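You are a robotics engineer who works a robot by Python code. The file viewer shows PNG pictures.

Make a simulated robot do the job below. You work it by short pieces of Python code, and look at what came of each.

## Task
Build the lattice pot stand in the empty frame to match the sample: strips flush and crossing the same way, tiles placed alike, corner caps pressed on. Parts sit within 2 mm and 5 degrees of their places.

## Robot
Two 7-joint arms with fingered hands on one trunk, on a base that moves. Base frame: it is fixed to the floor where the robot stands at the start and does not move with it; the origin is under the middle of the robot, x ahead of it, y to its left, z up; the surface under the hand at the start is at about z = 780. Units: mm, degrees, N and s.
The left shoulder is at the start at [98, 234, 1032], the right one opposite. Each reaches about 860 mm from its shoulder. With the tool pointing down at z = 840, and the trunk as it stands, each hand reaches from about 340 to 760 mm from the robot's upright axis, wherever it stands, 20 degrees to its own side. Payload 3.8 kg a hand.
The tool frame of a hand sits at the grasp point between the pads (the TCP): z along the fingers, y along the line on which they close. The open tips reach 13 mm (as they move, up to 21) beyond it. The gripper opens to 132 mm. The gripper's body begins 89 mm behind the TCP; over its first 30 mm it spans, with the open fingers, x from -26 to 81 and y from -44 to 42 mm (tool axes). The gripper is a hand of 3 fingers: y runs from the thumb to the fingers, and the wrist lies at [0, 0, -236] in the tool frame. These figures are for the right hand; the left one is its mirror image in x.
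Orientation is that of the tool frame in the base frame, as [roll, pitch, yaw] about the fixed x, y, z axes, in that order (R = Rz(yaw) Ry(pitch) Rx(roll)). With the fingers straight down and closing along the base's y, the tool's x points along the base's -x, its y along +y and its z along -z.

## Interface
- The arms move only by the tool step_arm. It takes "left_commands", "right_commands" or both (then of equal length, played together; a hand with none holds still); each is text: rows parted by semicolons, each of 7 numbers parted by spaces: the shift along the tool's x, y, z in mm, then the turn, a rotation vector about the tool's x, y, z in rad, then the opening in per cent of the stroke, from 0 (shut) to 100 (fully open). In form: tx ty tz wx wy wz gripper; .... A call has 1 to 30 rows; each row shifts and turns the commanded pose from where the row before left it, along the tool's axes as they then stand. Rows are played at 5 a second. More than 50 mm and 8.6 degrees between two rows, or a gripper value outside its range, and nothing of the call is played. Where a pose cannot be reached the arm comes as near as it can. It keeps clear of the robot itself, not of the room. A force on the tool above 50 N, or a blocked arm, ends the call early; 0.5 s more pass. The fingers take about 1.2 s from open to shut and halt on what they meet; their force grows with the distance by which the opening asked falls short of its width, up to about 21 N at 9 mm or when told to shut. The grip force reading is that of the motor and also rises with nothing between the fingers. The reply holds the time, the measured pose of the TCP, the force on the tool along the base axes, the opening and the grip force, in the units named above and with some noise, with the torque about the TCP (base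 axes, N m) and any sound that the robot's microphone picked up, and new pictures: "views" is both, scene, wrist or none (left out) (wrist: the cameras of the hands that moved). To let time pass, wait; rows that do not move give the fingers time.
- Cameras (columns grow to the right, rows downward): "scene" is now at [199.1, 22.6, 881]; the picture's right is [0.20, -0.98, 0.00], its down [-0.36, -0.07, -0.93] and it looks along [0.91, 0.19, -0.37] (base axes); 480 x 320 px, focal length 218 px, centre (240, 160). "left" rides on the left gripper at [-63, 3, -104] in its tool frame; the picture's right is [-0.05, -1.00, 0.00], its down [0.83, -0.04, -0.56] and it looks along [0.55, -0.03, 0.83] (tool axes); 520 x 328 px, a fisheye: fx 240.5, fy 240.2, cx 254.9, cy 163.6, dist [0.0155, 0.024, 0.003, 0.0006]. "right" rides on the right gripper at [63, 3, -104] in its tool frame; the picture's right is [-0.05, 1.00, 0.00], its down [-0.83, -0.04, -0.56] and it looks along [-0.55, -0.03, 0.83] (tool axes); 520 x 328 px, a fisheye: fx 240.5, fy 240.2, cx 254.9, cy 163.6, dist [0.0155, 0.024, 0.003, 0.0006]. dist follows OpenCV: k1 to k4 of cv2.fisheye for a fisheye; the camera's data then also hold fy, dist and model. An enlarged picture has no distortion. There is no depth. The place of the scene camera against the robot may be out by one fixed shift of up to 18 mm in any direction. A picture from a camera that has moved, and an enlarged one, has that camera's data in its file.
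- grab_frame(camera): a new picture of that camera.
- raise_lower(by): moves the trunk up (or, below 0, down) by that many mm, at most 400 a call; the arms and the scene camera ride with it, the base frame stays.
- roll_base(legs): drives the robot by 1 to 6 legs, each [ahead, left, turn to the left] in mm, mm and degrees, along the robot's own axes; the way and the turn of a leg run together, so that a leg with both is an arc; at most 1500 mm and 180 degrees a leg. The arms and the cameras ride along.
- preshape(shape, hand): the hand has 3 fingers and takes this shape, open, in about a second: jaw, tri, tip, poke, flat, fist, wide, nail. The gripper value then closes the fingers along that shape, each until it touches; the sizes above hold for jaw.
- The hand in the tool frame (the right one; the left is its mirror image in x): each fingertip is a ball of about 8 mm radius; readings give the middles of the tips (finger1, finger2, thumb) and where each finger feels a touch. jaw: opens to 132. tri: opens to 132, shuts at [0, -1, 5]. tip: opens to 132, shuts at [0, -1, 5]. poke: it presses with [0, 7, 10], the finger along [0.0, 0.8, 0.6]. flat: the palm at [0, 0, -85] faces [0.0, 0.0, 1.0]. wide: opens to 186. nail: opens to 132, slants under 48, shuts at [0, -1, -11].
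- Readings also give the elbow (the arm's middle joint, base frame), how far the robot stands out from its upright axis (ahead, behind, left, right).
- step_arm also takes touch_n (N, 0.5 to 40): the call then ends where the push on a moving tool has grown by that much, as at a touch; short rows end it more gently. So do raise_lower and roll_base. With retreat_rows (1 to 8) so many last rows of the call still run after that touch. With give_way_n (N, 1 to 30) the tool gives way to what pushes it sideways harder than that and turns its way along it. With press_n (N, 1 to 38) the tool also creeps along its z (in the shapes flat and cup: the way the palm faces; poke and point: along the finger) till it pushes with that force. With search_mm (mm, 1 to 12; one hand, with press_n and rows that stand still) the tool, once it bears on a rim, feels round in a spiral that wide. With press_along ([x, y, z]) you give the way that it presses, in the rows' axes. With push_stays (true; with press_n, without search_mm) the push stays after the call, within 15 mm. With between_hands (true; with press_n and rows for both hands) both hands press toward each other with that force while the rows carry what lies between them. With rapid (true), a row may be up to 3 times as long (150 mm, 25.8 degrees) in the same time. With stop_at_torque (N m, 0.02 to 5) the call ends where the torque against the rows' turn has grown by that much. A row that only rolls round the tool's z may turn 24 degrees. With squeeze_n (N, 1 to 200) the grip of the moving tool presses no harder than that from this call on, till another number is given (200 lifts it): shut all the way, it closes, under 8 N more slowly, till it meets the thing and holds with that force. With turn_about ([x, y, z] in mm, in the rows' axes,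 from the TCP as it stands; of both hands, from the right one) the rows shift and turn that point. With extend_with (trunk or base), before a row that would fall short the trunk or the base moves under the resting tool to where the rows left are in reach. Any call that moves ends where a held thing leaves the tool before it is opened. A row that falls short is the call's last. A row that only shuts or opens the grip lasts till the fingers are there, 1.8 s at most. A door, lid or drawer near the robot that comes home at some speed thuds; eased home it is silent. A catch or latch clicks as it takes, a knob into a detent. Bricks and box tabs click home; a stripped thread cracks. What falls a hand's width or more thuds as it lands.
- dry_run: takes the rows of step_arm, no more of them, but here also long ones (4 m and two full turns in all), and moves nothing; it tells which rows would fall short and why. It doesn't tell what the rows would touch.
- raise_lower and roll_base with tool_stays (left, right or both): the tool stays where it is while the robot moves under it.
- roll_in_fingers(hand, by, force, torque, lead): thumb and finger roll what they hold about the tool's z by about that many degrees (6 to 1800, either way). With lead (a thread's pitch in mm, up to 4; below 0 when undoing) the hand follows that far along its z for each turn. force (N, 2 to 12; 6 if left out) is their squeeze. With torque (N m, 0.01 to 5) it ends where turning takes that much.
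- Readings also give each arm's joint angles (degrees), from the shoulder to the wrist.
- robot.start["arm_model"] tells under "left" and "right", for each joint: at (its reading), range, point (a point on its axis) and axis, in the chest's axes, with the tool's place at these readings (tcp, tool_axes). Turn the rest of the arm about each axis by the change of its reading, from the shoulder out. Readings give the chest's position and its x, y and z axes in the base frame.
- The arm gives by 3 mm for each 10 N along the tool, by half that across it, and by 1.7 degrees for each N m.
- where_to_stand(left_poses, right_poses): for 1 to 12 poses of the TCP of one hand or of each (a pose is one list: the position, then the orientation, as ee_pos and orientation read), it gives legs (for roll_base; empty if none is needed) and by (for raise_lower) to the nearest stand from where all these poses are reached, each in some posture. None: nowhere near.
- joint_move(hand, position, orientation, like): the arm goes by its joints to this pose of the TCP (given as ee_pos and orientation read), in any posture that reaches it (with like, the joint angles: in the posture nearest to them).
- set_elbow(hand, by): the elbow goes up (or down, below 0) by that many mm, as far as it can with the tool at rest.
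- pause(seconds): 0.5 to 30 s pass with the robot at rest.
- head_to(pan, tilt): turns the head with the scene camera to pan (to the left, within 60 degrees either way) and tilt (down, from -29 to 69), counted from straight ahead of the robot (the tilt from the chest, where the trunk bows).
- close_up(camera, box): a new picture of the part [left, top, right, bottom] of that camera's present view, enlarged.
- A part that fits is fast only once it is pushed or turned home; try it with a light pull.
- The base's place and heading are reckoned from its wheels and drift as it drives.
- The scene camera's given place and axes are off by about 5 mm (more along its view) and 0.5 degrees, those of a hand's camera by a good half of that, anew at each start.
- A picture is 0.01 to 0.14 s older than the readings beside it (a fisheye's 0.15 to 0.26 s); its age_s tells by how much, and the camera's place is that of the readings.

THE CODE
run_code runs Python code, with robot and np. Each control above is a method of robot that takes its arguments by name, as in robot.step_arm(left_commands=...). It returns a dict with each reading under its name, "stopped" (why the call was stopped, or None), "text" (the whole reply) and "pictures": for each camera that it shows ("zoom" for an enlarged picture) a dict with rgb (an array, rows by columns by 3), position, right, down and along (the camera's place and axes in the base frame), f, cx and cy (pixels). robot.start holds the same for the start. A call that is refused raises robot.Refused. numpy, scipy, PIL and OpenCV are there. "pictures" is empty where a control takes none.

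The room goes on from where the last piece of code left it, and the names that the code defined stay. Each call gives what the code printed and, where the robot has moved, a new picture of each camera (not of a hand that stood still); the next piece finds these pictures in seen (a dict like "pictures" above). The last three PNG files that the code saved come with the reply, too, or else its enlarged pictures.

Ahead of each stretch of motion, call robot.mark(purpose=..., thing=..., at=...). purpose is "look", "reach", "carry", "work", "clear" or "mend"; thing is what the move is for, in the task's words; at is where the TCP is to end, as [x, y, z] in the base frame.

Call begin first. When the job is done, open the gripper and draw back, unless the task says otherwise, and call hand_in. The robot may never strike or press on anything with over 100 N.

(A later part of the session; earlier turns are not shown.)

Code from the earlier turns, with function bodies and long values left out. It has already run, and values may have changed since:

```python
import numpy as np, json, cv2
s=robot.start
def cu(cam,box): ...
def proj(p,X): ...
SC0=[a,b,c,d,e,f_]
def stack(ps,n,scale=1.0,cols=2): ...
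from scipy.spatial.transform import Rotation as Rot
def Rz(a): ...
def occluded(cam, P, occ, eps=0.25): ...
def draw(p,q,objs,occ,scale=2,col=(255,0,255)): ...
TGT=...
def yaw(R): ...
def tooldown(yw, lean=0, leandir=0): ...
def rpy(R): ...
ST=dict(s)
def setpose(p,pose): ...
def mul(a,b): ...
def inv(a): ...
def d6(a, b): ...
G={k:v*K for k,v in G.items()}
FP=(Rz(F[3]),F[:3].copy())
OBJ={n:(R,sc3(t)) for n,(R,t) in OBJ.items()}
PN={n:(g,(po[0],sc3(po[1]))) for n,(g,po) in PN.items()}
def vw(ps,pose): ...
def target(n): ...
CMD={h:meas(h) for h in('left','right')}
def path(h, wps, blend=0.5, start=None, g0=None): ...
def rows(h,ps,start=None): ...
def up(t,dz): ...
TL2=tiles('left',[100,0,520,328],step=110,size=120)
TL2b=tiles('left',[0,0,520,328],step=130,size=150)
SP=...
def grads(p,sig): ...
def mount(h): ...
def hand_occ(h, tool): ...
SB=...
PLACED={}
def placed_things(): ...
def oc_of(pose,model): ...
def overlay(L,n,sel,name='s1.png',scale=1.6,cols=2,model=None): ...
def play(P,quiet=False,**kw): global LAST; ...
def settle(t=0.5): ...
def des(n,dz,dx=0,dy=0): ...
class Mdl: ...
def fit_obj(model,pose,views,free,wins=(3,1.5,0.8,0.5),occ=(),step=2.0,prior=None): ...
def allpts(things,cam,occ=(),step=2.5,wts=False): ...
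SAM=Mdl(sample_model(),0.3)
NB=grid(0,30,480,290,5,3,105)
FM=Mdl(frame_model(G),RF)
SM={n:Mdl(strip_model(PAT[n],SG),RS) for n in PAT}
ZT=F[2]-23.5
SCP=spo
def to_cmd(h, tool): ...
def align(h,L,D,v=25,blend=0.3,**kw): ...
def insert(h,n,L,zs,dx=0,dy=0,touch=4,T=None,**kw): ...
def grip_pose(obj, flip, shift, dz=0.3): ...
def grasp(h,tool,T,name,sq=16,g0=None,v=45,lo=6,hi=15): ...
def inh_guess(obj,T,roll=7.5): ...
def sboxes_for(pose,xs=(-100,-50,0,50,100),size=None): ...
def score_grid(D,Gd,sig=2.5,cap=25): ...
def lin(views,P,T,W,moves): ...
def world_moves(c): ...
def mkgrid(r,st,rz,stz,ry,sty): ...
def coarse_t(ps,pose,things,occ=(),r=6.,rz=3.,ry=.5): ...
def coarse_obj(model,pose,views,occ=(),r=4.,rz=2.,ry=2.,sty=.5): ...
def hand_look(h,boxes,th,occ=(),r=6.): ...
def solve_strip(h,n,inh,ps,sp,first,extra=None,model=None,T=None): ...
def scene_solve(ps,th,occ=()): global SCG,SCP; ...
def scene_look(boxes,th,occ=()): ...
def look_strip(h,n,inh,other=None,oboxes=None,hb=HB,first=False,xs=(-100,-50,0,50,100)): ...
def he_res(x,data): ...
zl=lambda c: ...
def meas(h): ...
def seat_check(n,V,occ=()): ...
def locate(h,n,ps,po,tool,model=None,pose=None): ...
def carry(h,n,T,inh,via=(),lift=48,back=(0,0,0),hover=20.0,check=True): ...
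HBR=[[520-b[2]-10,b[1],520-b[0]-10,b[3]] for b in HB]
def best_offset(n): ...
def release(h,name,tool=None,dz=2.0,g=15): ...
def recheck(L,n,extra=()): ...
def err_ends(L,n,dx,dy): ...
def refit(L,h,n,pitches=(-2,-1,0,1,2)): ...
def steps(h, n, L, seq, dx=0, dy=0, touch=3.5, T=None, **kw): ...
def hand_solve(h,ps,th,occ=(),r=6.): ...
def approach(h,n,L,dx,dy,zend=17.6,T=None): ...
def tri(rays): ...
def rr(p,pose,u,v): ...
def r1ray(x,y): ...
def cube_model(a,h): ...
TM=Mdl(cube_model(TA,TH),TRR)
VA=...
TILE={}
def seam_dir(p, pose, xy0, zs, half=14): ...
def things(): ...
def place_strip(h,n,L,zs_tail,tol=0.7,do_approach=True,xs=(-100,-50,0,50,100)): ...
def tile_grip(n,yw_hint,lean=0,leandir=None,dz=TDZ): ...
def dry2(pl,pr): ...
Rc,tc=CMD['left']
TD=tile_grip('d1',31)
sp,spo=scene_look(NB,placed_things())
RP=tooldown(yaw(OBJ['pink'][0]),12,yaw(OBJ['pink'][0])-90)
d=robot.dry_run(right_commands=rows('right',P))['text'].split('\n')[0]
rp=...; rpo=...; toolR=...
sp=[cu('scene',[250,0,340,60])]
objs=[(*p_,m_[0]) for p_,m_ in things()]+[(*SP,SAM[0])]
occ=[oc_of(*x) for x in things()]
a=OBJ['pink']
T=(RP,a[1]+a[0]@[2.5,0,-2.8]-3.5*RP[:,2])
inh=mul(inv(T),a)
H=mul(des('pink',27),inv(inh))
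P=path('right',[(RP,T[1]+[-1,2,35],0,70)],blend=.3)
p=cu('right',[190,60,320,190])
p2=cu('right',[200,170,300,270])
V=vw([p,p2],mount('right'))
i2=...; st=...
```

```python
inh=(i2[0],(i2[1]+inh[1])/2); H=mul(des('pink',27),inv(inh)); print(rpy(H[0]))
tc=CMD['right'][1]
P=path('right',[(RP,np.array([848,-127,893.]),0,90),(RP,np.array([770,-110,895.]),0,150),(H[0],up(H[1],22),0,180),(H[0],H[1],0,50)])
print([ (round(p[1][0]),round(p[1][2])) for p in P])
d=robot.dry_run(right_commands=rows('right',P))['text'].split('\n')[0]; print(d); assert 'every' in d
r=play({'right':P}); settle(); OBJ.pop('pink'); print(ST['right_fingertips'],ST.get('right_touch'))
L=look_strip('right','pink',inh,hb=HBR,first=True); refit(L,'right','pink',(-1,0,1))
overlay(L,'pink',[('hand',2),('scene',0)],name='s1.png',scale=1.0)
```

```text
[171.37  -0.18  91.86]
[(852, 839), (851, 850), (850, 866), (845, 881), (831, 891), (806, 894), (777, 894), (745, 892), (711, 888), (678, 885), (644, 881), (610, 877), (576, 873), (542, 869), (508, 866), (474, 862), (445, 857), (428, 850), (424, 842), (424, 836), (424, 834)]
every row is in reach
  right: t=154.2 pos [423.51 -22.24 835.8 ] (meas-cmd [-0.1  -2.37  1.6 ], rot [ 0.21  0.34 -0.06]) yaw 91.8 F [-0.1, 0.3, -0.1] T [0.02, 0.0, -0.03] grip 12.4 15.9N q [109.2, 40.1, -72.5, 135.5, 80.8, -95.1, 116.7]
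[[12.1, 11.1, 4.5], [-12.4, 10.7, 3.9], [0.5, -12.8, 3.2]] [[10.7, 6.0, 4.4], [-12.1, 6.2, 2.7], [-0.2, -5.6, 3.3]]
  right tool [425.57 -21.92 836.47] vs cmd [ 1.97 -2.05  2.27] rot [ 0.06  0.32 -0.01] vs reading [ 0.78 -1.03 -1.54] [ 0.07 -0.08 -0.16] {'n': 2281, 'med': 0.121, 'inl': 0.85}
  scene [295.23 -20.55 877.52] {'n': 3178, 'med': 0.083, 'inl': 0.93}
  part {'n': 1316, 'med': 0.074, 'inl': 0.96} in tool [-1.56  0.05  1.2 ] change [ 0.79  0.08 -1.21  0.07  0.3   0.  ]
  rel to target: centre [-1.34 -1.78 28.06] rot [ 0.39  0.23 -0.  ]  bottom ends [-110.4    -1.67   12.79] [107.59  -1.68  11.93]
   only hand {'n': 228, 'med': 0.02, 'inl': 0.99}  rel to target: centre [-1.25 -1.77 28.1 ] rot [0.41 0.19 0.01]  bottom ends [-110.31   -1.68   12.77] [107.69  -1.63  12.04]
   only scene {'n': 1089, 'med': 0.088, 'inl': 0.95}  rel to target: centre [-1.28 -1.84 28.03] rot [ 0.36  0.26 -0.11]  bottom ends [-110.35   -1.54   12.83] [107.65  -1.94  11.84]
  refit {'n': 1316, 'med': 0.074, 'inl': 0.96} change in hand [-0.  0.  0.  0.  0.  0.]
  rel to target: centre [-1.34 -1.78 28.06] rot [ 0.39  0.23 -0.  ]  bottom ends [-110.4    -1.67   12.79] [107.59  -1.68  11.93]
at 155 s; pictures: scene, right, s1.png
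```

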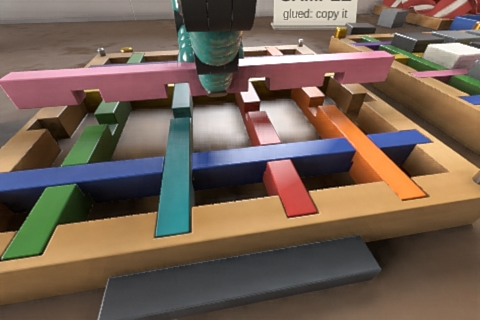

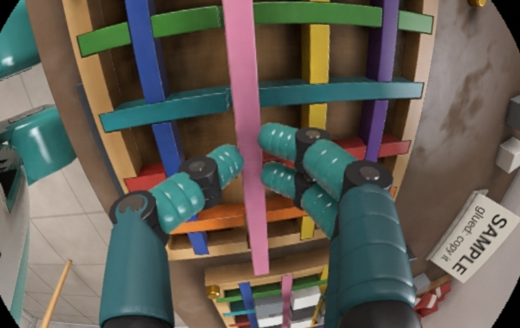

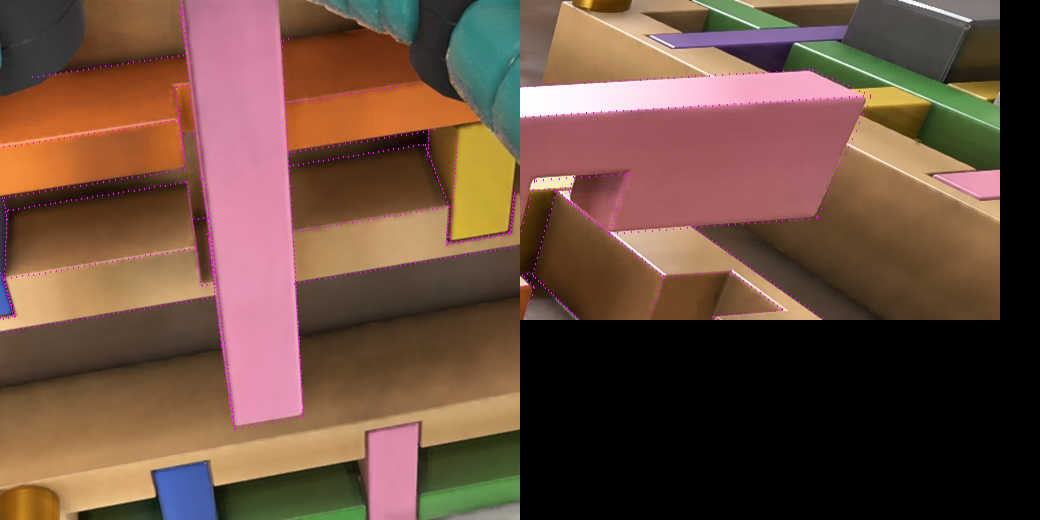

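```python
L=place_strip('right','pink',L,[14.8,13.3,11.8,10.5])
```

```text
offset 0.15 -0.11
  right: t=155.8 pos [421.31 -19.84 826.9 ] (meas-cmd [-2.52  0.68  0.88], rot [ 0.29  0.13 -0.06]) yaw 91.8 F [0.2, 0.4, -0.2] T [-0.02, 0.03, -0.07] grip 12.4 15.5N q [108.2, 39.3, -73.9, 136.1, 78.2, -94.8, 117.9]
  right tool [422.49 -19.81 826.76] vs cmd [-1.34  0.7   0.75] rot [ 0.25  0.12 -0.02] vs reading [ 1.27 -0.93 -0.01] [ 0.12 -0.02 -0.03] {'n': 2279, 'med': 0.118, 'inl': 0.85}
  scene [295.23 -20.52 877.54] {'n': 3221, 'med': 0.081, 'inl': 0.91}
  part {'n': 1302, 'med': 0.087, 'inl': 0.97} in tool [-1.52  0.06  1.26] change [ 0.03 -0.02 -0.06  0.34 -0.01 -0.  ]
  rel to target: centre [ 0.94  1.17 18.29] rot [ 0.14 -0.19 -0.02]  bottom ends [-108.      1.25    2.22] [109.99   1.16   2.95]
   only hand {'n': 233, 'med': 0.026, 'inl': 0.98}  rel to target: centre [ 1.05  1.19 18.38] rot [-0.13 -0.19 -0.01]  bottom ends [-107.89    1.18    2.31] [110.11   1.14   3.05]
   only scene {'n': 1069, 'med': 0.096, 'inl': 0.93}  rel to target: centre [ 1.02  1.2  18.3 ] rot [ 0.16 -0.16 -0.1 ]  bottom ends [-107.94    1.43    2.28] [110.06   1.06   2.91]
  refit {'n': 1302, 'med': 0.087, 'inl': 0.97} change in hand [-0. -0. -0. -0. -0.  0.]
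  rel to target: centre [ 0.94  1.17 18.29] rot [ 0.13 -0.19 -0.02]  bottom ends [-108.01    1.24    2.22] [109.99   1.17   2.95]
ERR [0.8  1.36 1.28 2.02]
at 156 s; pictures: scene, right, s1.png
```

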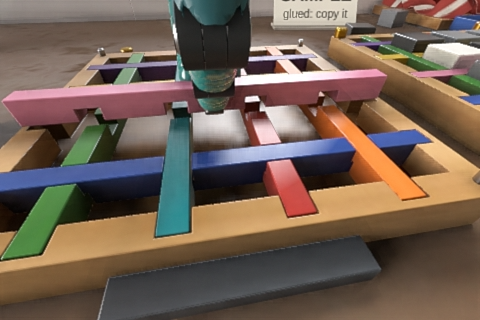

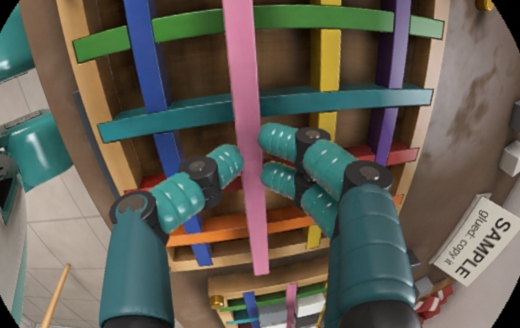

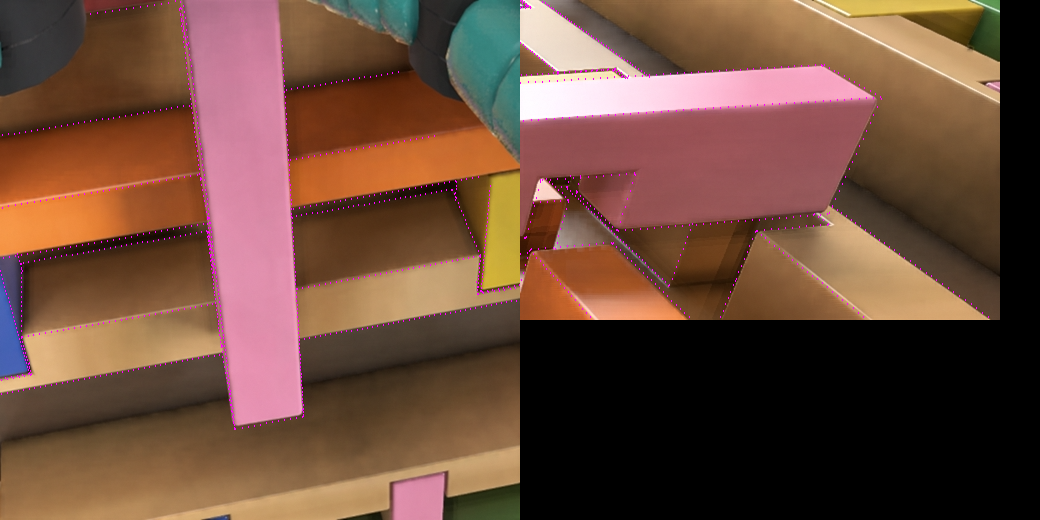

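```python
dx,dy=best_offset('pink')
r,inh=steps('right','pink',L,[(18.1,-.3),(17.6,-.45),(16.9,-.5),(16.2,-.5),(15.4,-.5)],dx+.15,dy+.3); settle()
L=look_strip('right','pink',inh,hb=HBR); refit(L,'right','pink',(-1,0,1))
overlay(L,'pink',[('hand',2),('scene',0)],name='s1.png',scale=1.0)
```

```text
right: t=157.6 pos [422.11 -18.94 822.6 ] (meas-cmd [-1.39  1.48 -1.28], rot [-0.02  0.25 -0.08]) yaw 91.8 F [0.1, -0.1, 0.3] T [0.01, -0.01, 0.01] grip 12.4 16.2N q [107.9, 39.1, -74.2, 135.8, 77.5, -94.7, 117.8]
  right tool [423.33 -18.85 823.51] vs cmd [-0.16  1.57 -0.37] rot [-0.05  0.24 -0.05] vs reading [-0.2  -0.89 -0.16] [ 0.03 -0.02 -0.06] {'n': 2268, 'med': 0.122, 'inl': 0.85}
  scene [295.22 -20.51 877.54] {'n': 3174, 'med': 0.083, 'inl': 0.92}
  part {'n': 1279, 'med': 0.082, 'inl': 0.96} in tool [-1.54  0.06  1.25] change [-0.01  0.    0.01 -0.03 -0.41  0.04]
  rel to target: centre [ 1.85  0.28 15.05] rot [ 0.1  -0.62  0.02]  bottom ends [-106.97    0.28   -1.83] [111.02   0.34   0.52]
   only hand {'n': 227, 'med': 0.023, 'inl': 0.99}  rel to target: centre [ 1.85  0.3  15.09] rot [-0.16 -0.63  0.02]  bottom ends [-106.97    0.21   -1.82] [111.02   0.3    0.6 ]
   only scene {'n': 1047, 'med': 0.089, 'inl': 0.95}  rel to target: centre [ 1.9   0.32 15.05] rot [ 0.13 -0.6  -0.04]  bottom ends [-106.93    0.43   -1.78] [111.06   0.28   0.49]
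  refit {'n': 1279, 'med': 0.083, 'inl': 0.96} change in hand [ 0. -0. -0.  0.  0.  0.]
  rel to target: centre [ 1.85  0.28 15.05] rot [ 0.1  -0.62  0.02]  bottom ends [-106.97    0.28   -1.83] [111.02   0.34   0.52]
at 158 s; pictures: scene, right, s1.png
```

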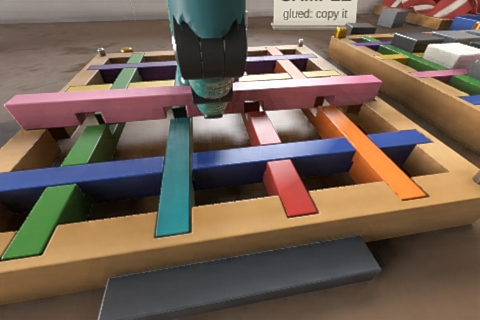

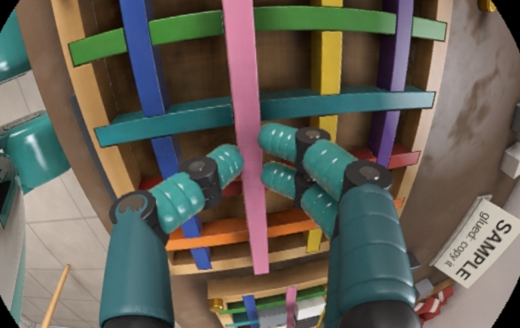

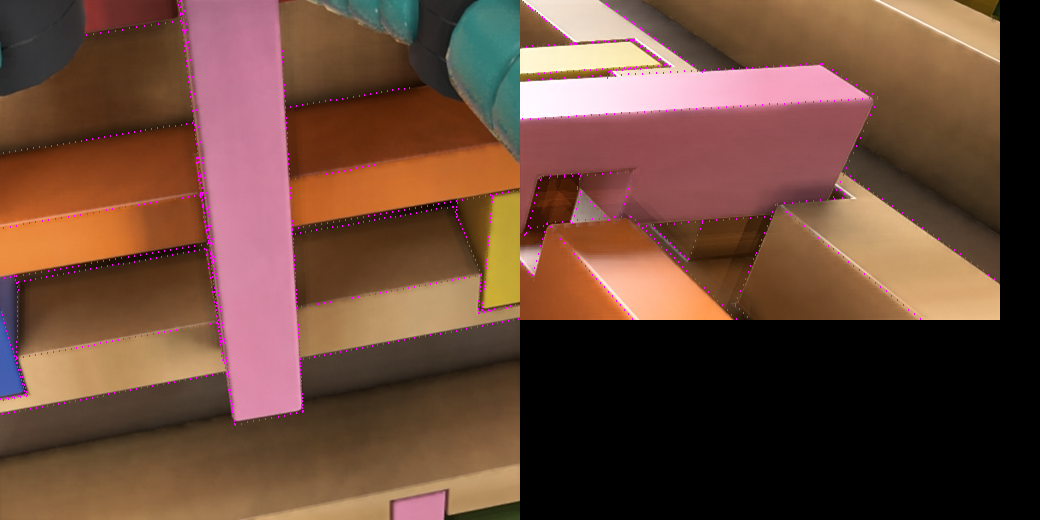

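```python
r,inh=steps('right','pink',L,[(15.1,-.6),(14.9,-.6),(14.3,-.45),(13.4,-.2),(12.4,0),(11.4,0)],dx-.1,dy+.1); settle()
L=look_strip('right','pink',inh,hb=HBR); refit(L,'right','pink',(-2,-1,0,1))
overlay(L,'pink',[('hand',2),('scene',0)],name='s1.png',scale=1.0)
```

```text
right: t=159.6 pos [421.71 -21.64 818.4 ] (meas-cmd [-2.   -1.01 -1.45], rot [ 0.08  0.56 -0.07]) yaw 91.8 F [-0.1, 1.3, -0.6] T [0.0, 0.01, 0.02] grip 12.4 16.4N q [107.5, 39.2, -74.8, 135.7, 77.1, -94.7, 117.5]
  right tool [423.93 -21.22 819.34] vs cmd [ 0.22 -0.58 -0.5 ] rot [ 0.02  0.44 -0.06] vs reading [ 1.46 -0.56 -0.89] [ 0.01  0.06 -0.14] {'n': 2200, 'med': 0.141, 'inl': 0.75}
  scene [295.22 -20.33 877.55] {'n': 3036, 'med': 0.085, 'inl': 0.88}
  part {'n': 1175, 'med': 0.07, 'inl': 0.97} in tool [-1.54  0.04  1.16] change [-0.    0.03  0.09 -0.18  0.56  0.05]
  rel to target: centre [-0.55 -0.17 10.98] rot [0.02 0.48 0.04]  bottom ends [-109.68   -0.24   -3.81] [108.31  -0.1   -5.63]
   only hand {'n': 228, 'med': 0.024, 'inl': 0.99}  rel to target: centre [-0.38 -0.16 11.08] rot [-0.14  0.47  0.04]  bottom ends [-109.51   -0.28   -3.72] [108.48  -0.12  -5.52]
   only scene {'n': 943, 'med': 0.078, 'inl': 0.96}  rel to target: centre [-0.48 -0.06 11.03] rot [ 0.05  0.5  -0.  ]  bottom ends [-109.61   -0.04   -3.73] [108.38  -0.05  -5.62]
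  refit {'n': 1175, 'med': 0.07, 'inl': 0.97} change in hand [ 0.  0.  0. -0.  0.  0.]
  rel to target: centre [-0.55 -0.17 10.98] rot [0.02 0.48 0.04]  bottom ends [-109.68   -0.24   -3.81] [108.31  -0.1   -5.63]
at 160 s; pictures: scene, right, s1.png
```

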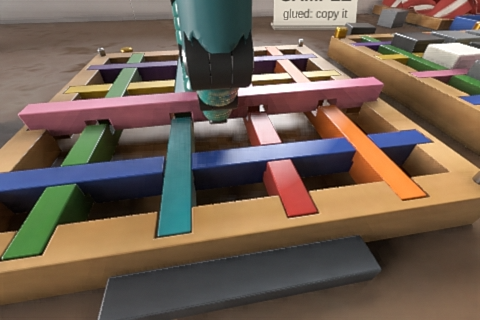

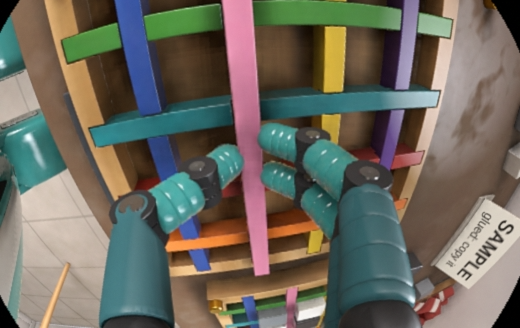

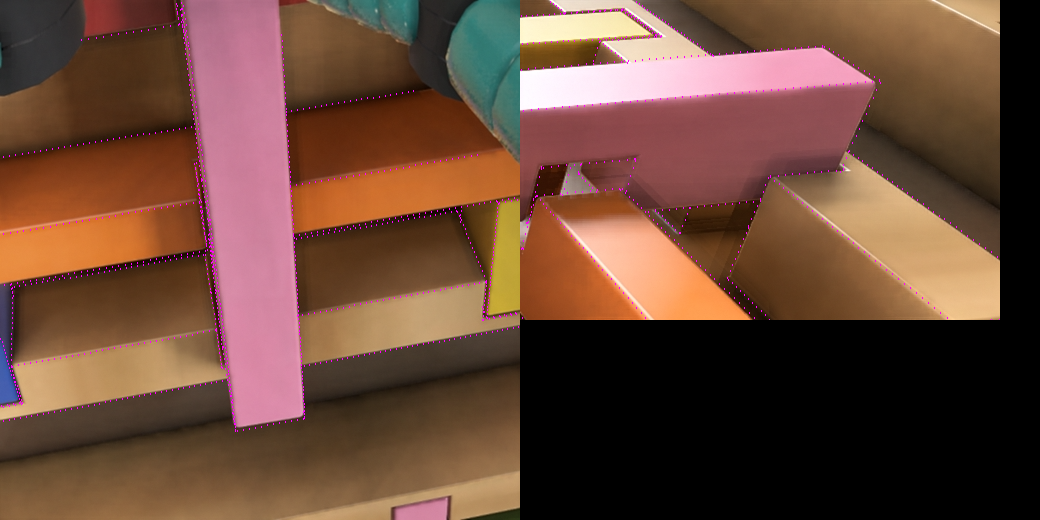

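```python
r,inh=steps('right','pink',L,[(10.7,.3),(10,.1),(9.3,0),(8.6,0),(8.0,0)],dx+.1,dy,touch=3); settle()
L=look_strip('right','pink',inh,hb=HBR); refit(L,'right','pink',(-1,0,1)); print(ST['right_fingertips'],ST.get('right_touch'))
overlay(L,'pink',[('scene',0),('scene',1),('scene',2),('scene',3)],name='s1.png',scale=1.0)
```

```text
right: t=161.6 pos [421.91 -20.64 815.3 ] (meas-cmd [-1.93 -0.21 -1.08], rot [ 0.11  0.27 -0.13]) yaw 91.7 F [1.9, -0.7, 0.5] T [0.0, -0.04, -0.02] grip 12.3 15.9N q [106.9, 39.2, -75.2, 136.0, 76.0, -94.4, 117.8]
  right tool [422.95 -20.55 815.56] vs cmd [-0.88 -0.12 -0.82] rot [ 0.09  0.29 -0.02] vs reading [-0.18 -1.28 -1.12] [ 0.08  0.03 -0.03] {'n': 2263, 'med': 0.132, 'inl': 0.82}
  scene [295.4  -20.63 877.47] {'n': 2880, 'med': 0.097, 'inl': 0.92}
  part {'n': 973, 'med': 0.062, 'inl': 0.99} in tool [-1.53  0.35  1.17] change [ 0.01 -0.31  0.04 -0.09 -0.16  0.  ]
  rel to target: centre [0.17 0.46 7.22] rot [-0.25 -0.22  0.04]  bottom ends [-108.76    0.32   -8.89] [109.23   0.47  -8.06]
   only hand {'n': 205, 'med': 0.024, 'inl': 0.97}  rel to target: centre [0.22 0.48 7.26] rot [-0.46 -0.23  0.04]  bottom ends [-108.71    0.27   -8.88] [109.28   0.43  -8.01]
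   only scene {'n': 767, 'med': 0.069, 'inl': 0.99}  rel to target: centre [0.17 0.53 7.25] rot [-0.19 -0.23  0.06]  bottom ends [-108.77    0.36   -8.89] [109.23   0.6   -8.01]
  refit {'n': 974, 'med': 0.062, 'inl': 0.99} change in hand [-0.   -0.   -0.   -0.01 -0.    0.  ]
  rel to target: centre [0.17 0.46 7.22] rot [-0.25 -0.22  0.04]  bottom ends [-108.77    0.32   -8.89] [109.23   0.47  -8.06]
[[12.1, 11.1, 4.5], [-12.2, 12.0, 3.5], [0.2, -11.7, 2.5]] [[11.6, 5.8, 5.4], [-11.7, 5.4, 3.3], [0.1, -6.7, 3.2]]
at 162 s; pictures: scene, right, s1.png
```

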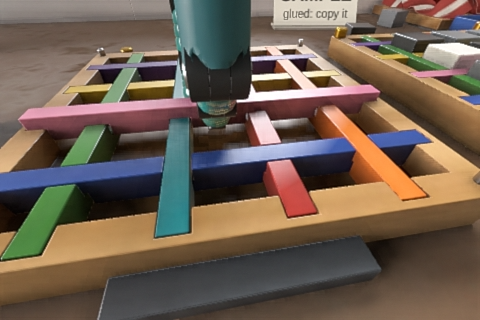

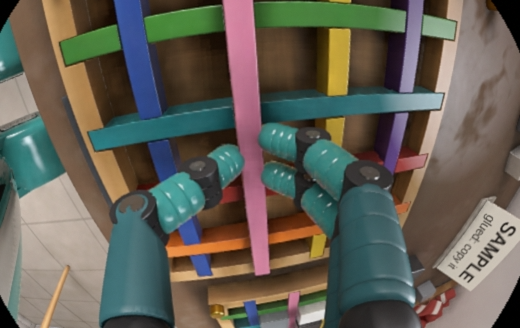

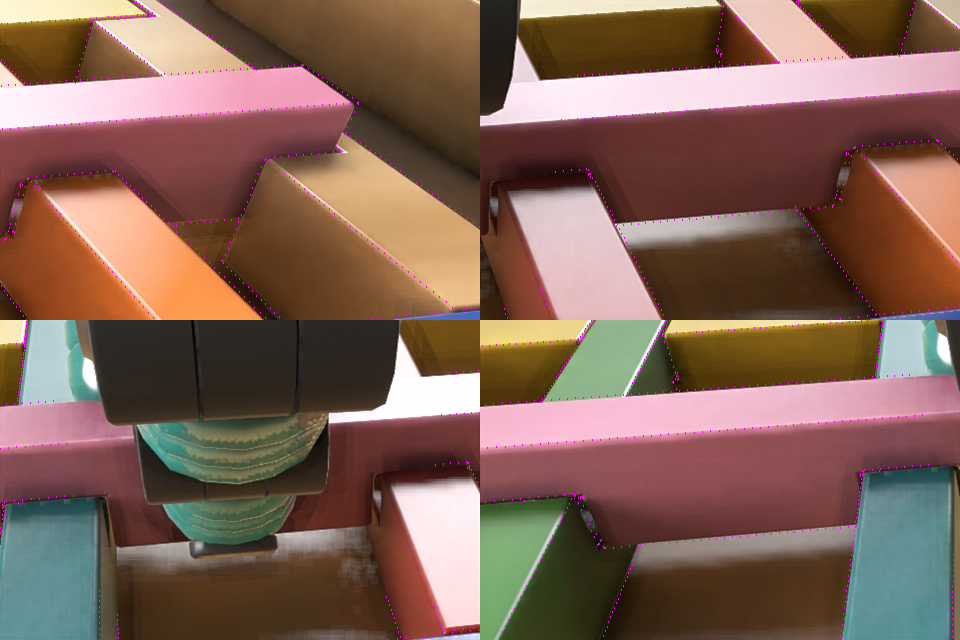

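```python
f=to_cmd('right',L['tool']); CMD['right']=(CMD['right'][0],CMD['right'][1]); Rc,tc=CMD['right']
robot.mark(purpose='clear',thing='pink strip',at=[float(v) for v in up(tc,45)])
r=play({'right':[(Rc,tc+[.6,0,0],8),(Rc,tc+[.8,0,.8],13),(Rc,tc+[.8,0,1.6],15)]})
sp,spo=scene_look([[330,60,440,135],[0,80,130,170]]+SB,placed_things(),[hand_occ('right',L['tool'])])
stack(sp[:2],'s1.png')
```

```text
right: t=163.6 pos [422.71 -19.44 817.5 ] (meas-cmd [-1.04  1.11  0.34], rot [ 0.11  0.37 -0.03]) yaw 91.8 F [0.9, -0.1, -0.1] T [0.0, -0.05, -0.03] grip 20.0 0.0N q [107.1, 39.4, -74.9, 135.8, 76.4, -94.4, 117.3]
  scene [295.23 -20.33 877.56] {'n': 3242, 'med': 0.074, 'inl': 0.9}
at 164 s; pictures: scene, right, s1.png
```

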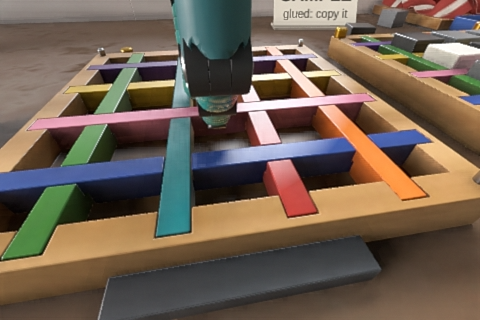

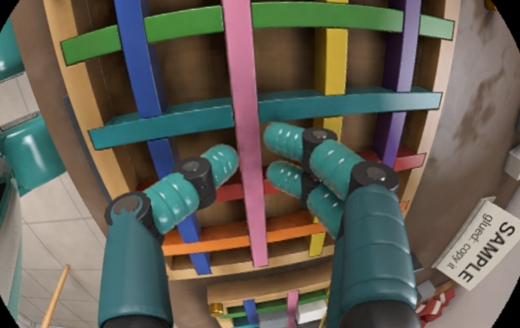

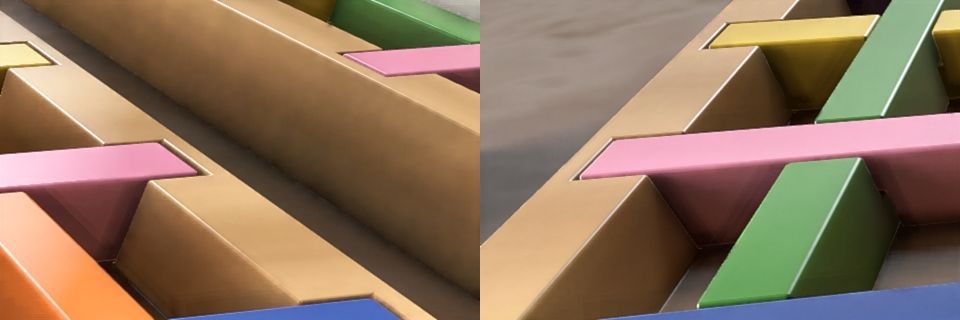

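```python
PLACED['pink']=target('pink'); seat_check('pink',vw(sp,spo),[hand_occ('right',L['tool'])])
class Cyl:
    # origin: centre of the top; profile: top radius rt at z=0, radius R from z=-c to z=-h
    def __init__(s_,R,h,c,rt=None):
        s_.R,s_.h,s_.c,s_.rt=R,h,c,(R-c if rt is None else rt); a=np.linspace(0,2*np.pi,25); E=[]
        for r,z in((s_.rt,0),(R,-c),(R,-h)): E+=[([r*np.cos(a[i]),r*np.sin(a[i]),z],[r*np.cos(a[i+1]),r*np.sin(a[i+1]),z]) for i in range(24)]
        s_.E=np.array(E); s_.Bx=np.array([[[-R*.7,-R*.7,-h],[R*.7,R*.7,-c]]])
    def __getitem__(s_,i): return (s_.E,s_.Bx)[i]
    def __iter__(s_): return iter((s_.E,s_.Bx))
    def vis(s_,pose,cam,occ,step=1.0):
        Rm,t=pose; c=Rm.T@(cam-t); R=s_.R; a=np.arange(0,2*np.pi,0.7/R); n=np.stack([np.cos(a),np.sin(a),0*a],1); tg=np.stack([-np.sin(a),np.cos(a),0*a],1); ez=np.array([0,0,1.])
        nc=n*s_.c+ez*(R-s_.rt); nc/=np.linalg.norm(nc,axis=1)[:,None]
        Pt=n*s_.rt; Pm=n*R-ez*s_.c; Pb=n*R-ez*s_.h
        side=((c-Pm)*n).sum(1)>0; ch=((c-Pm)*nc).sum(1)>0
        P=[Pt[~ch],Pm[ch&~side],Pb[side],Pt[ch]]; T=[tg[~ch],tg[ch&~side],tg[side],tg[ch]]; w=[1,1,.6,.25]
        d=np.hypot(c[0],c[1])
        if d>R*1.2:
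            for sg in(-1,1):
                an=np.arctan2(c[1],c[0])+sg*np.arccos(R/d); z=np.arange(-s_.h+.7,-s_.c-.3,.5)
                P.append(np.stack([0*z+R*np.cos(an),0*z+R*np.sin(an),z],1)); T.append(np.tile(ez,(len(z),1))); w.append(1)
        W=np.concatenate([np.full(len(p),x) for p,x in zip(P,w)]); P=np.concatenate(P); T=np.concatenate(T)
        ok=~occluded(cam,P@Rm.T+t,occ,eps=.15) if len(occ) else np.ones(len(P),bool)
        return dict(P=P[ok],T=T[ok],w=W[ok])
lp,lpo,toolL=hand_look('left',[[210,75,300,165],[345,75,435,165],[90,0,230,110],[0,40,140,170],[20,0,130,80],[0,200,80,280],[240,270,320,328]],placed_things())
VL=vw(lp,lpo)
for a_,h_,r_ in [(17.2,27.5,1.6),(17.0,27.5,1.6),(17.0,28,1.6),(16.8,27.5,1.6),(17.4,28,1.6),(17,27,1.6),(17.3,28,2.4)]:
    m=Mdl(cube_model(a_,h_),r_); out=[]
    for n in('d1','w1','d2'):
        p_,st=fit_obj(m,(TILE[n][0],np.r_[TILE[n][1][:2],ZT+h_]),VL+VA,[0,1,5],occ=[hand_occ('left',toolL)],wins=(1,.7)); out.append((st['med'],st['inl']))
    print(a_,h_,r_,out)
VC=VA+vw(TL2b,PN['L2'][1])+vw(rp,rpo)+VL
CM=Cyl(7.5,11,1.5)
CAP={}
for n,xy in dict(c1=(421,367),c2=(440,238),c3=(620,88),c4=(848,-333)).items():
    g=(np.eye(3),np.array([*xy,ZT+11])); g,xx=coarse_obj(CM,g,VC,r=12,rz=0,ry=0)
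    CAP[n],st=fit_obj(CM,g,VC,[0,1,2],wins=(2,1.2,.8)); print(n,CAP[n][1],st)
def crop_at(views,X,half,n=6,size=240):
    out=[]
    c=[]
    for p,q in views:
        u=proj(q,X); h,w=p['rgb'].shape[:2]; d=(X-q['position'])@q['along']
        if d>10 and 15<u[0]<w-15 and 15<u[1]<h-15: c.append((q['f']/np.linalg.norm(X-q['position']),p,q,u,d))
    c.sort(key=lambda x:-x[0]); return c[:n]
def show_obj(views,pose,m,half=16,n=4,size=260):
    ims=[]
    for _,p,q,u,d in crop_at(views,pose[1]+[0,0,-4],half,n):
        k=size/(2*half*q['f']/d); M=np.array([[k,0,size/2-k*u[0]+(k-1)/2],[0,k,size/2-k*u[1]+(k-1)/2]])
        im=cv2.warpAffine(p['rgb'],M,(size,size),flags=cv2.INTER_CUBIC); v=m.vis(pose,q['position'],[],1.0)
        for x in (proj(q,v['P']@pose[0].T+pose[1])-u)*k+size/2:
            if 0<=x[0]<size and 0<=x[1]<size: cv2.circle(im,(int(x[0]),int(x[1])),1,(255,0,255),-1)
        ims.append(im)
    return ims+[np.zeros((size,size,3),np.uint8)]*(n-len(ims))
stack(sum([show_obj(VC,CAP[n],CM,n=5) for n in CAP],[]),'s1.png',cols=5)
```

```text
pink: top ends z [np.float64(-0.14), np.float64(0.29)] {'n': 485, 'med': 0.054, 'inl': 0.96}  along/lateral [ 0.36 -0.51] yaw 0.08 {'n': 501, 'med': 0.053, 'inl': 0.95}
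  left tool [441.75 162.34 838.93] vs cmd [-0.7   0.97  1.28] rot [-0.03 -0.24  0.19] vs reading [-0.07  0.46 -1.06] [-0.05 -0.   -0.07] {'n': 1893, 'med': 0.122, 'inl': 0.81}
17.2 27.5 1.6 [(0.246, 0.57), (0.378, 0.43), (0.293, 0.51)]
17.0 27.5 1.6 [(0.26, 0.55), (0.424, 0.4), (0.361, 0.43)]
17.0 28 1.6 [(0.271, 0.54), (0.354, 0.45), (0.378, 0.43)]
16.8 27.5 1.6 [(0.344, 0.44), (0.319, 0.49), (0.388, 0.46)]
17.4 28 1.6 [(0.266, 0.55), (0.18, 0.66), (0.263, 0.55)]
17 27 1.6 [(0.3, 0.5), (0.46, 0.39), (0.421, 0.42)]
17.3 28 2.4 [(0.251, 0.58), (0.385, 0.42), (0.222, 0.58)]
c1 [421.16 381.89 792.28] {'n': 1253, 'med': 0.385, 'inl': 0.41}
c2 [440.03 246.41 794.42] {'n': 2618, 'med': 0.33, 'inl': 0.46}
c3 [626.23  90.86 794.01] {'n': 2618, 'med': 0.306, 'inl': 0.49}
c4 [ 848.46 -340.28  793.71] {'n': 534, 'med': 0.318, 'inl': 0.49}
at 164 s; pictures: s1.png
```

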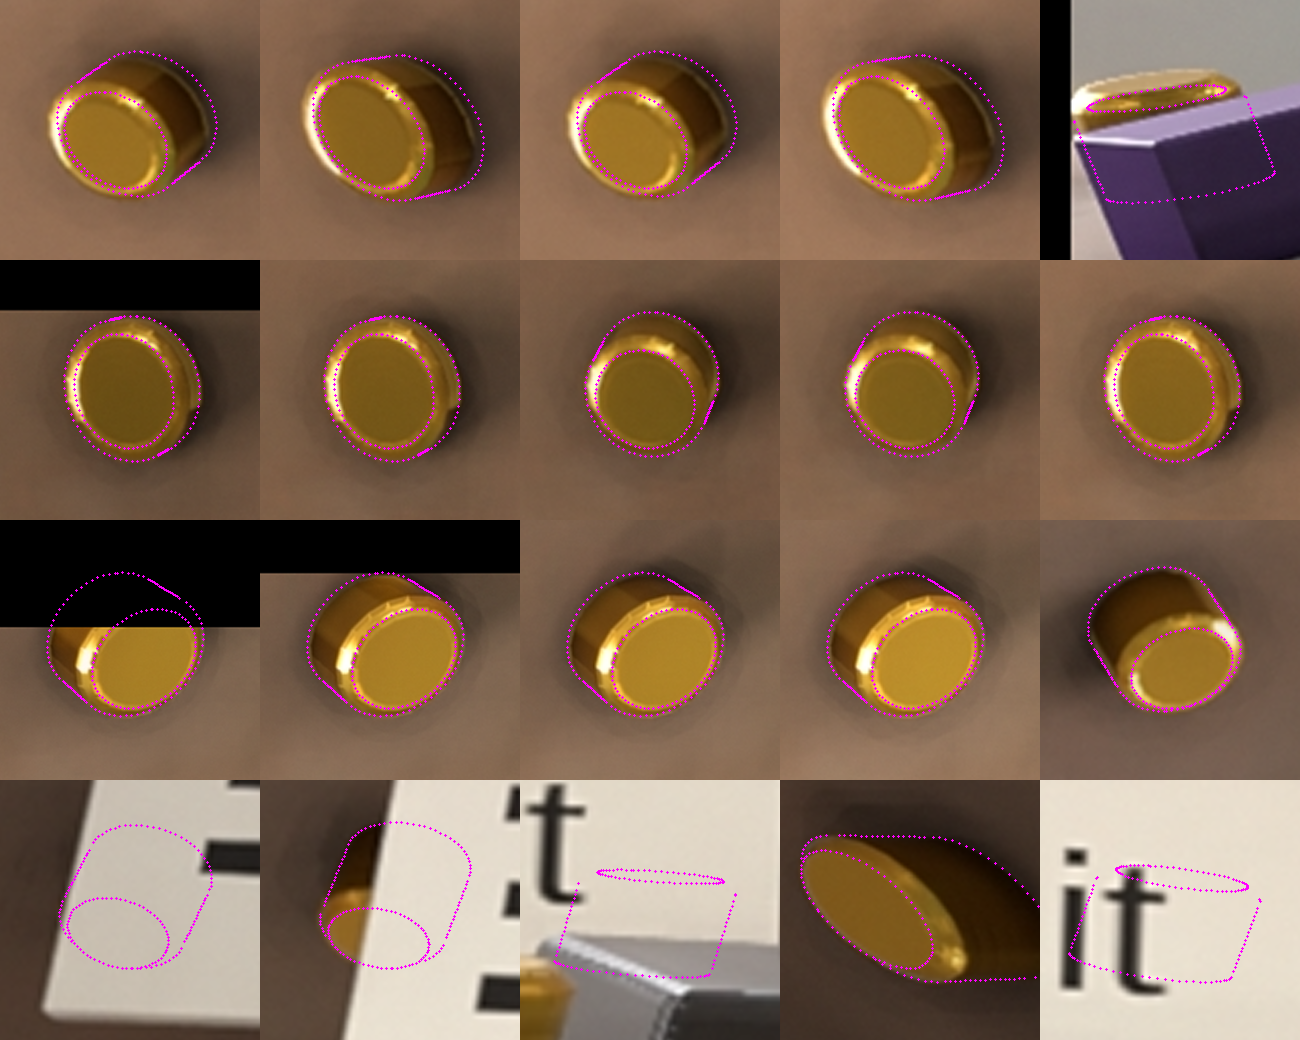

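```python
CM=Cyl(7.45,10.2,1.5,6.1)
for n in CAP:
    CAP[n],st=fit_obj(CM,(np.eye(3),np.r_[CAP[n][1][:2]+([0,-1.5] if n=='c1' else 0),ZT+10.2]),VC,[0,1],wins=(1.5,1,.7)); print(n,CAP[n][1],st)
res_=[]
for a_ in (17.2,17.4,17.6,17.8):
  for h_ in (27.6,28.2):
    for r_ in (1.6,2.6):
        m=Mdl(cube_model(a_,h_),r_); out=[]
        for n,V_ in(('d1',VL[:1]+vw(SC0[1:2],PN['S0'][1])+vw(TL2,PN['L2'][1])),('w1',VL[1:2]+vw(SC0[:1],PN['S0'][1])+vw(TL2,PN['L2'][1]))):
            p_,st=fit_obj(m,(TILE[n][0],np.r_[TILE[n][1][:2],ZT+h_]),V_,[0,1,5],wins=(1,.7),step=1.5); out.append((st['med'],st['inl']))
        res_.append((sum(o[1] for o in out),a_,h_,r_,out))
for x in sorted(res_)[::-1][:5]: print(x)
_,TA,TH,TRR,_=sorted(res_)[-1]; TM=Mdl(cube_model(TA,TH),TRR)
for n in('d1','w1'): TILE[n],st=fit_obj(TM,(TILE[n][0],np.r_[TILE[n][1][:2],ZT+TH]),VL,[0,1,5],wins=(1,.7),step=1.5); print(TILE[n][1],yaw(TILE[n][0]),st)
stack(show_obj(VL[:1],TILE['d1'],TM,30,1,500)+show_obj(VL[1:2],TILE['w1'],TM,40,1,500)+show_obj(vw(SC0[:1],PN['S0'][1]),TILE['w1'],TM,50,1,500),'s1.png',cols=3)
```

```text
c1 [421.08 382.08 793.92] {'n': 1213, 'med': 0.346, 'inl': 0.45}
c2 [439.97 246.44 793.92] {'n': 2517, 'med': 0.335, 'inl': 0.45}
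c3 [626.16  90.81 793.92] {'n': 2574, 'med': 0.226, 'inl': 0.59}
c4 [ 847.95 -340.25  793.92] {'n': 528, 'med': 0.345, 'inl': 0.46}
(1.35, 17.4, 28.2, 2.6, [(0.156, 0.71), (0.219, 0.64)])
(1.33, 17.6, 28.2, 2.6, [(0.219, 0.71), (0.221, 0.62)])
(1.29, 17.2, 28.2, 2.6, [(0.198, 0.67), (0.226, 0.62)])
(1.18, 17.8, 27.6, 2.6, [(0.207, 0.72), (0.349, 0.46)])
(1.17, 17.2, 28.2, 1.6, [(0.254, 0.57), (0.189, 0.6)])
[442.64 160.9  811.92] 31.34764264865033 {'n': 155, 'med': 0.073, 'inl': 0.81}
[388.99 237.12 811.92] 19.706596041913908 {'n': 160, 'med': 0.057, 'inl': 0.94}
at 164 s; pictures: s1.png
```

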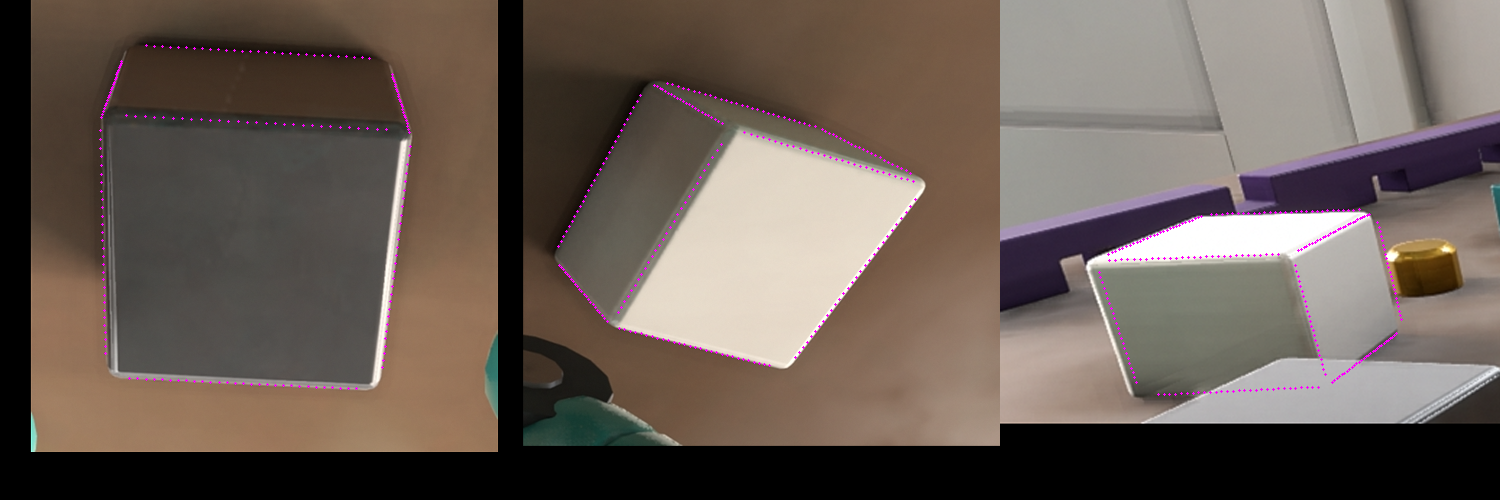

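```python
TA,TH,TRR=17.3,28.0,1.8; TM=Mdl(cube_model(TA,TH),TRR)
for n in TILE: TILE[n]=(TILE[n][0],np.r_[TILE[n][1][:2],ZT+TH])
def tile_grip(n,yw_hint,lean=0,leandir=None,depth=3.6):
    R,t=TILE[n]; y=yaw(R); y=y+90*round((yw_hint-y)/90)
    Rt=tooldown(y,lean,y+180 if leandir is None else y+leandir); return Rt,up(t,-depth)-3.5*Rt[:,2]
Rc,tc=CMD['right']; T3=tile_grip('w3',190,19,depth=6.0)
robot.mark(purpose='reach',thing='white tile',at=[float(v) for v in T3[1]])
P=path('right',[(Rc,up(tc,42)+[3,0,0],22,100),(tooldown(165,16,8),np.array([740,-245,900.]),36,200),(T3[0],T3[1]+[-30,-4,86],36,150),(T3[0],T3[1]+[-9,-1.5,28],36,80)])
print([(round(p[1][0]),round(p[1][2])) for p in P])
d=robot.dry_run(right_commands=rows('right',P))['text'].split('\n')[0]; print(d); assert 'every' in d
r=play({'right':P})
CELL={}
def cell_target(u,v):
    # centre between the four strips as they lie
    def pos(names,c,axis,at):
        n=[k for k in names if abs(TGT[k][1 if axis==1 else 0]*48-c)<1][0]; po=mul(inv(FP),PLACED[n]); X=po[0]@[at,0,0]+po[1]; return X[axis]
    U=['purple','yellow','pink','blue']; W_=['green','teal','red','orange']
    cu_=(pos(U,u+24,0,v)+pos(U,u-24,0,v))/2; cv_=(pos(W_,v+24,1,u)+pos(W_,v-24,1,u))/2
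    return mul(FP,(np.eye(3),np.array([cu_,cv_,TH-G['hw']])))
def canon(pose,Rref):
    k=round((yaw(Rref)-yaw(pose[0]))/90); return pose[0]@Rz(90*k),pose[1]
def placed_things(): return [(FP,FM)]+[(PLACED[n],SM[n]) for n in PLACED]+[(CELL[n],TM) for n in CELL]
def things(): return placed_things()+[(TILE[n],TM) for n in TILE]
def report(pose,T,L=None):
    rel=mul(inv(T),pose); print('  rel to target: centre',rel[1],'rot',np.degrees(Rot.from_matrix(rel[0]).as_rotvec()),'bottom centre',rel[0]@[0,0,-TH]+rel[1]+[0,0,TH]); return rel
def tile_boxes(pose):
    q=setpose(s['pictures']['scene'],SCP); X=up(pose[1],-14); u=proj(q,X); d=(X-SCP[1])@q['along']; hh=float(np.clip(218*62/d,54,200)); w=hh*1.5
    x0=np.clip(u[0]-w/2,0,480-w); y0=np.clip(u[1]-hh/2,0,320-hh); return [[x0,y0,x0+w,y0+hh]]
HT=[[205,85,305,185],[205,0,305,100],[200,190,300,290],[15,0,135,120],[380,0,500,120],[100,0,210,110],[300,0,410,110]]
def look_tile(h,inh,T,first=False):
    g=mul(meas(h),inh); ps=[cu(h,b) for b in HT]; sp=[cu('scene',b) for b in tile_boxes(g)+SB]
    return solve_strip(h,None,inh,ps,sp,first,model=TM,T=T)
def tile_carry(h,n,T,uv,yw_end,via=(),lift=50,hover=26.0,back=(0,0,0)):
    Tt=cell_target(*uv); obj=TILE.pop(n)
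    # name the tile's axes so that they meet the cell's after the planned turn
    obj=canon(obj,Rz(yaw(Tt[0])-(yw_end-yaw(T[0])))); inh=mul(inv(T),obj); H=mul((Tt[0],up(Tt[1],hover)),inv(inh))
    robot.mark(purpose='carry',thing=NAME[n[0]],at=[float(v) for v in up(H[1],-hover)])
    P=path(h,[(T[0],up(T[1],lift)+back,0,100)]+list(via)+[(H[0],up(H[1],16),0,190),(H[0],H[1],0,50)])
    d=robot.dry_run(**{h+'_commands':rows(h,P[:30])})['text'].split('\n')[0]; print(d,len(P),rpy(H[0]))
    if 'every' not in d: TILE[n]=obj; raise Exception('reach')
    r=play({h:P}); settle(); print('  tips',ST[h+'_fingertips'],'touch',ST.get(h+'_touch'))
    return Tt,inh
NAME=dict(d='dark tile',w='white tile',g='gray tile')
TILE['d1']=locate('left','d1',lp[:1],lpo,toolL,TM,TILE['d1'])
T=tile_grip('d1',31)
grasp('left',toolL,T,'dark tile',sq=12,lo=28,hi=38)
Tt,inh=tile_carry('left','d1',T,(0,0),2.6)
L=look_tile('left',inh,Tt,True)
overlay(L,None,[('hand',0),('scene',0)],name='s1.png',scale=1.3,model=TM)
```

```text
[(424, 821), (425, 833), (431, 848), (447, 860), (475, 865), (506, 869), (537, 873), (568, 878), (599, 882), (629, 886), (660, 890), (691, 894), (722, 897), (751, 899), (778, 898), (804, 897), (829, 895), (847, 888), (857, 877), (862, 862), (867, 849), (870, 840), (871, 837)]
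every row is in reach
  right: t=168.7 pos [ 870.51 -288.24  834.3 ] (meas-cmd [-0.64 -0.79 -2.73], rot [-0.02  0.1   0.15]) yaw -169.9 F [-0.1, -0.7, -0.3] T [0.01, 0.0, 0.02] grip 47.2 0.1N q [106.3, 47.1, -67.3, 36.9, 84.6, -71.1, -87.0]
   d1 [442.66 160.95 811.72] 31.38 {'n': 104, 'med': 0.065, 'inl': 0.91} moved [0.04 0.04 0.   0.   0.   0.03] in tool [-0.04  1.59 27.22] free z [ 0.47  0.53 -2.67]
  NOTE ['left_mean force: [0.34, 0.0, -0.14]', 'right_mean force: [-0.14, 0.1, -0.2]']
  left: t=171.3 pos [441.31 160.96 812.3 ] (meas-cmd [-1.35  0.01  0.68], rot [-0.15  0.15  0.02]) yaw 31.2 F [0.3, 0.6, 0.7] T [0.0, -0.01, 0.01] grip 31.6 11.8N q [94.8, 70.6, -66.8, 141.0, -94.1, 88.0, -146.3]
  tips [[-12.2, 24.1, 5.0], [12.8, 24.4, 5.1], [0.5, -22.7, 4.6]] touch [[-11.6, 17.8, 5.0], [12.2, 18.4, 4.7], [0.5, -17.0, 4.4]]
every row is in reach 12 [180.     0.     2.62]
  left: t=174.0 pos [447.41 -20.94 844.7 ] (meas-cmd [-1.01 -0.02 -0.57], rot [0.09 0.3  0.18]) yaw 2.8 F [-0.2, -0.5, -0.9] T [-0.01, 0.02, -0.01] grip 31.5 12.6N q [110.8, 35.3, -70.4, 119.9, -90.5, 93.6, -158.6]
  tips [[-12.2, 24.1, 5.0], [12.8, 24.4, 5.1], [0.5, -22.7, 4.6]] touch [[-11.7, 17.7, 5.1], [11.4, 17.7, 4.8], [0.2, -17.3, 3.8]]
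  left tool [447.6  -21.27 844.78] vs cmd [-0.82 -0.34 -0.49] rot [0.01 0.28 0.23] vs reading [0.43 2.11 0.49] [ 0.08 -0.08 -0.13] {'n': 3102, 'med': 0.172, 'inl': 0.73}
  scene [294.98 -20.34 875.39] {'n': 3311, 'med': 0.076, 'inl': 0.91}
  part {'n': 262, 'med': 0.062, 'inl': 0.94} in tool [1.12 0.66 0.22] change [ 1.12 -0.66 -0.32  0.13  0.42 -0.17]
  rel to target: centre [ 0.28 -0.96 25.19] rot [0.15 0.7  0.06] bottom centre [-0.06 -0.89 25.19]
   only hand {'n': 90, 'med': 0.019, 'inl': 0.9}  rel to target: centre [ 0.09 -1.08 25.55] rot [0.15 0.62 0.2 ] bottom centre [-0.21 -1.01 25.56]
   only scene {'n': 168, 'med': 0.047, 'inl': 0.95}  rel to target: centre [-0.12 -0.93 25.29] rot [0.13 0.81 0.12] bottom centre [-0.51 -0.87 25.3 ]
at 174 s; pictures: scene, right, left, s1.png
```

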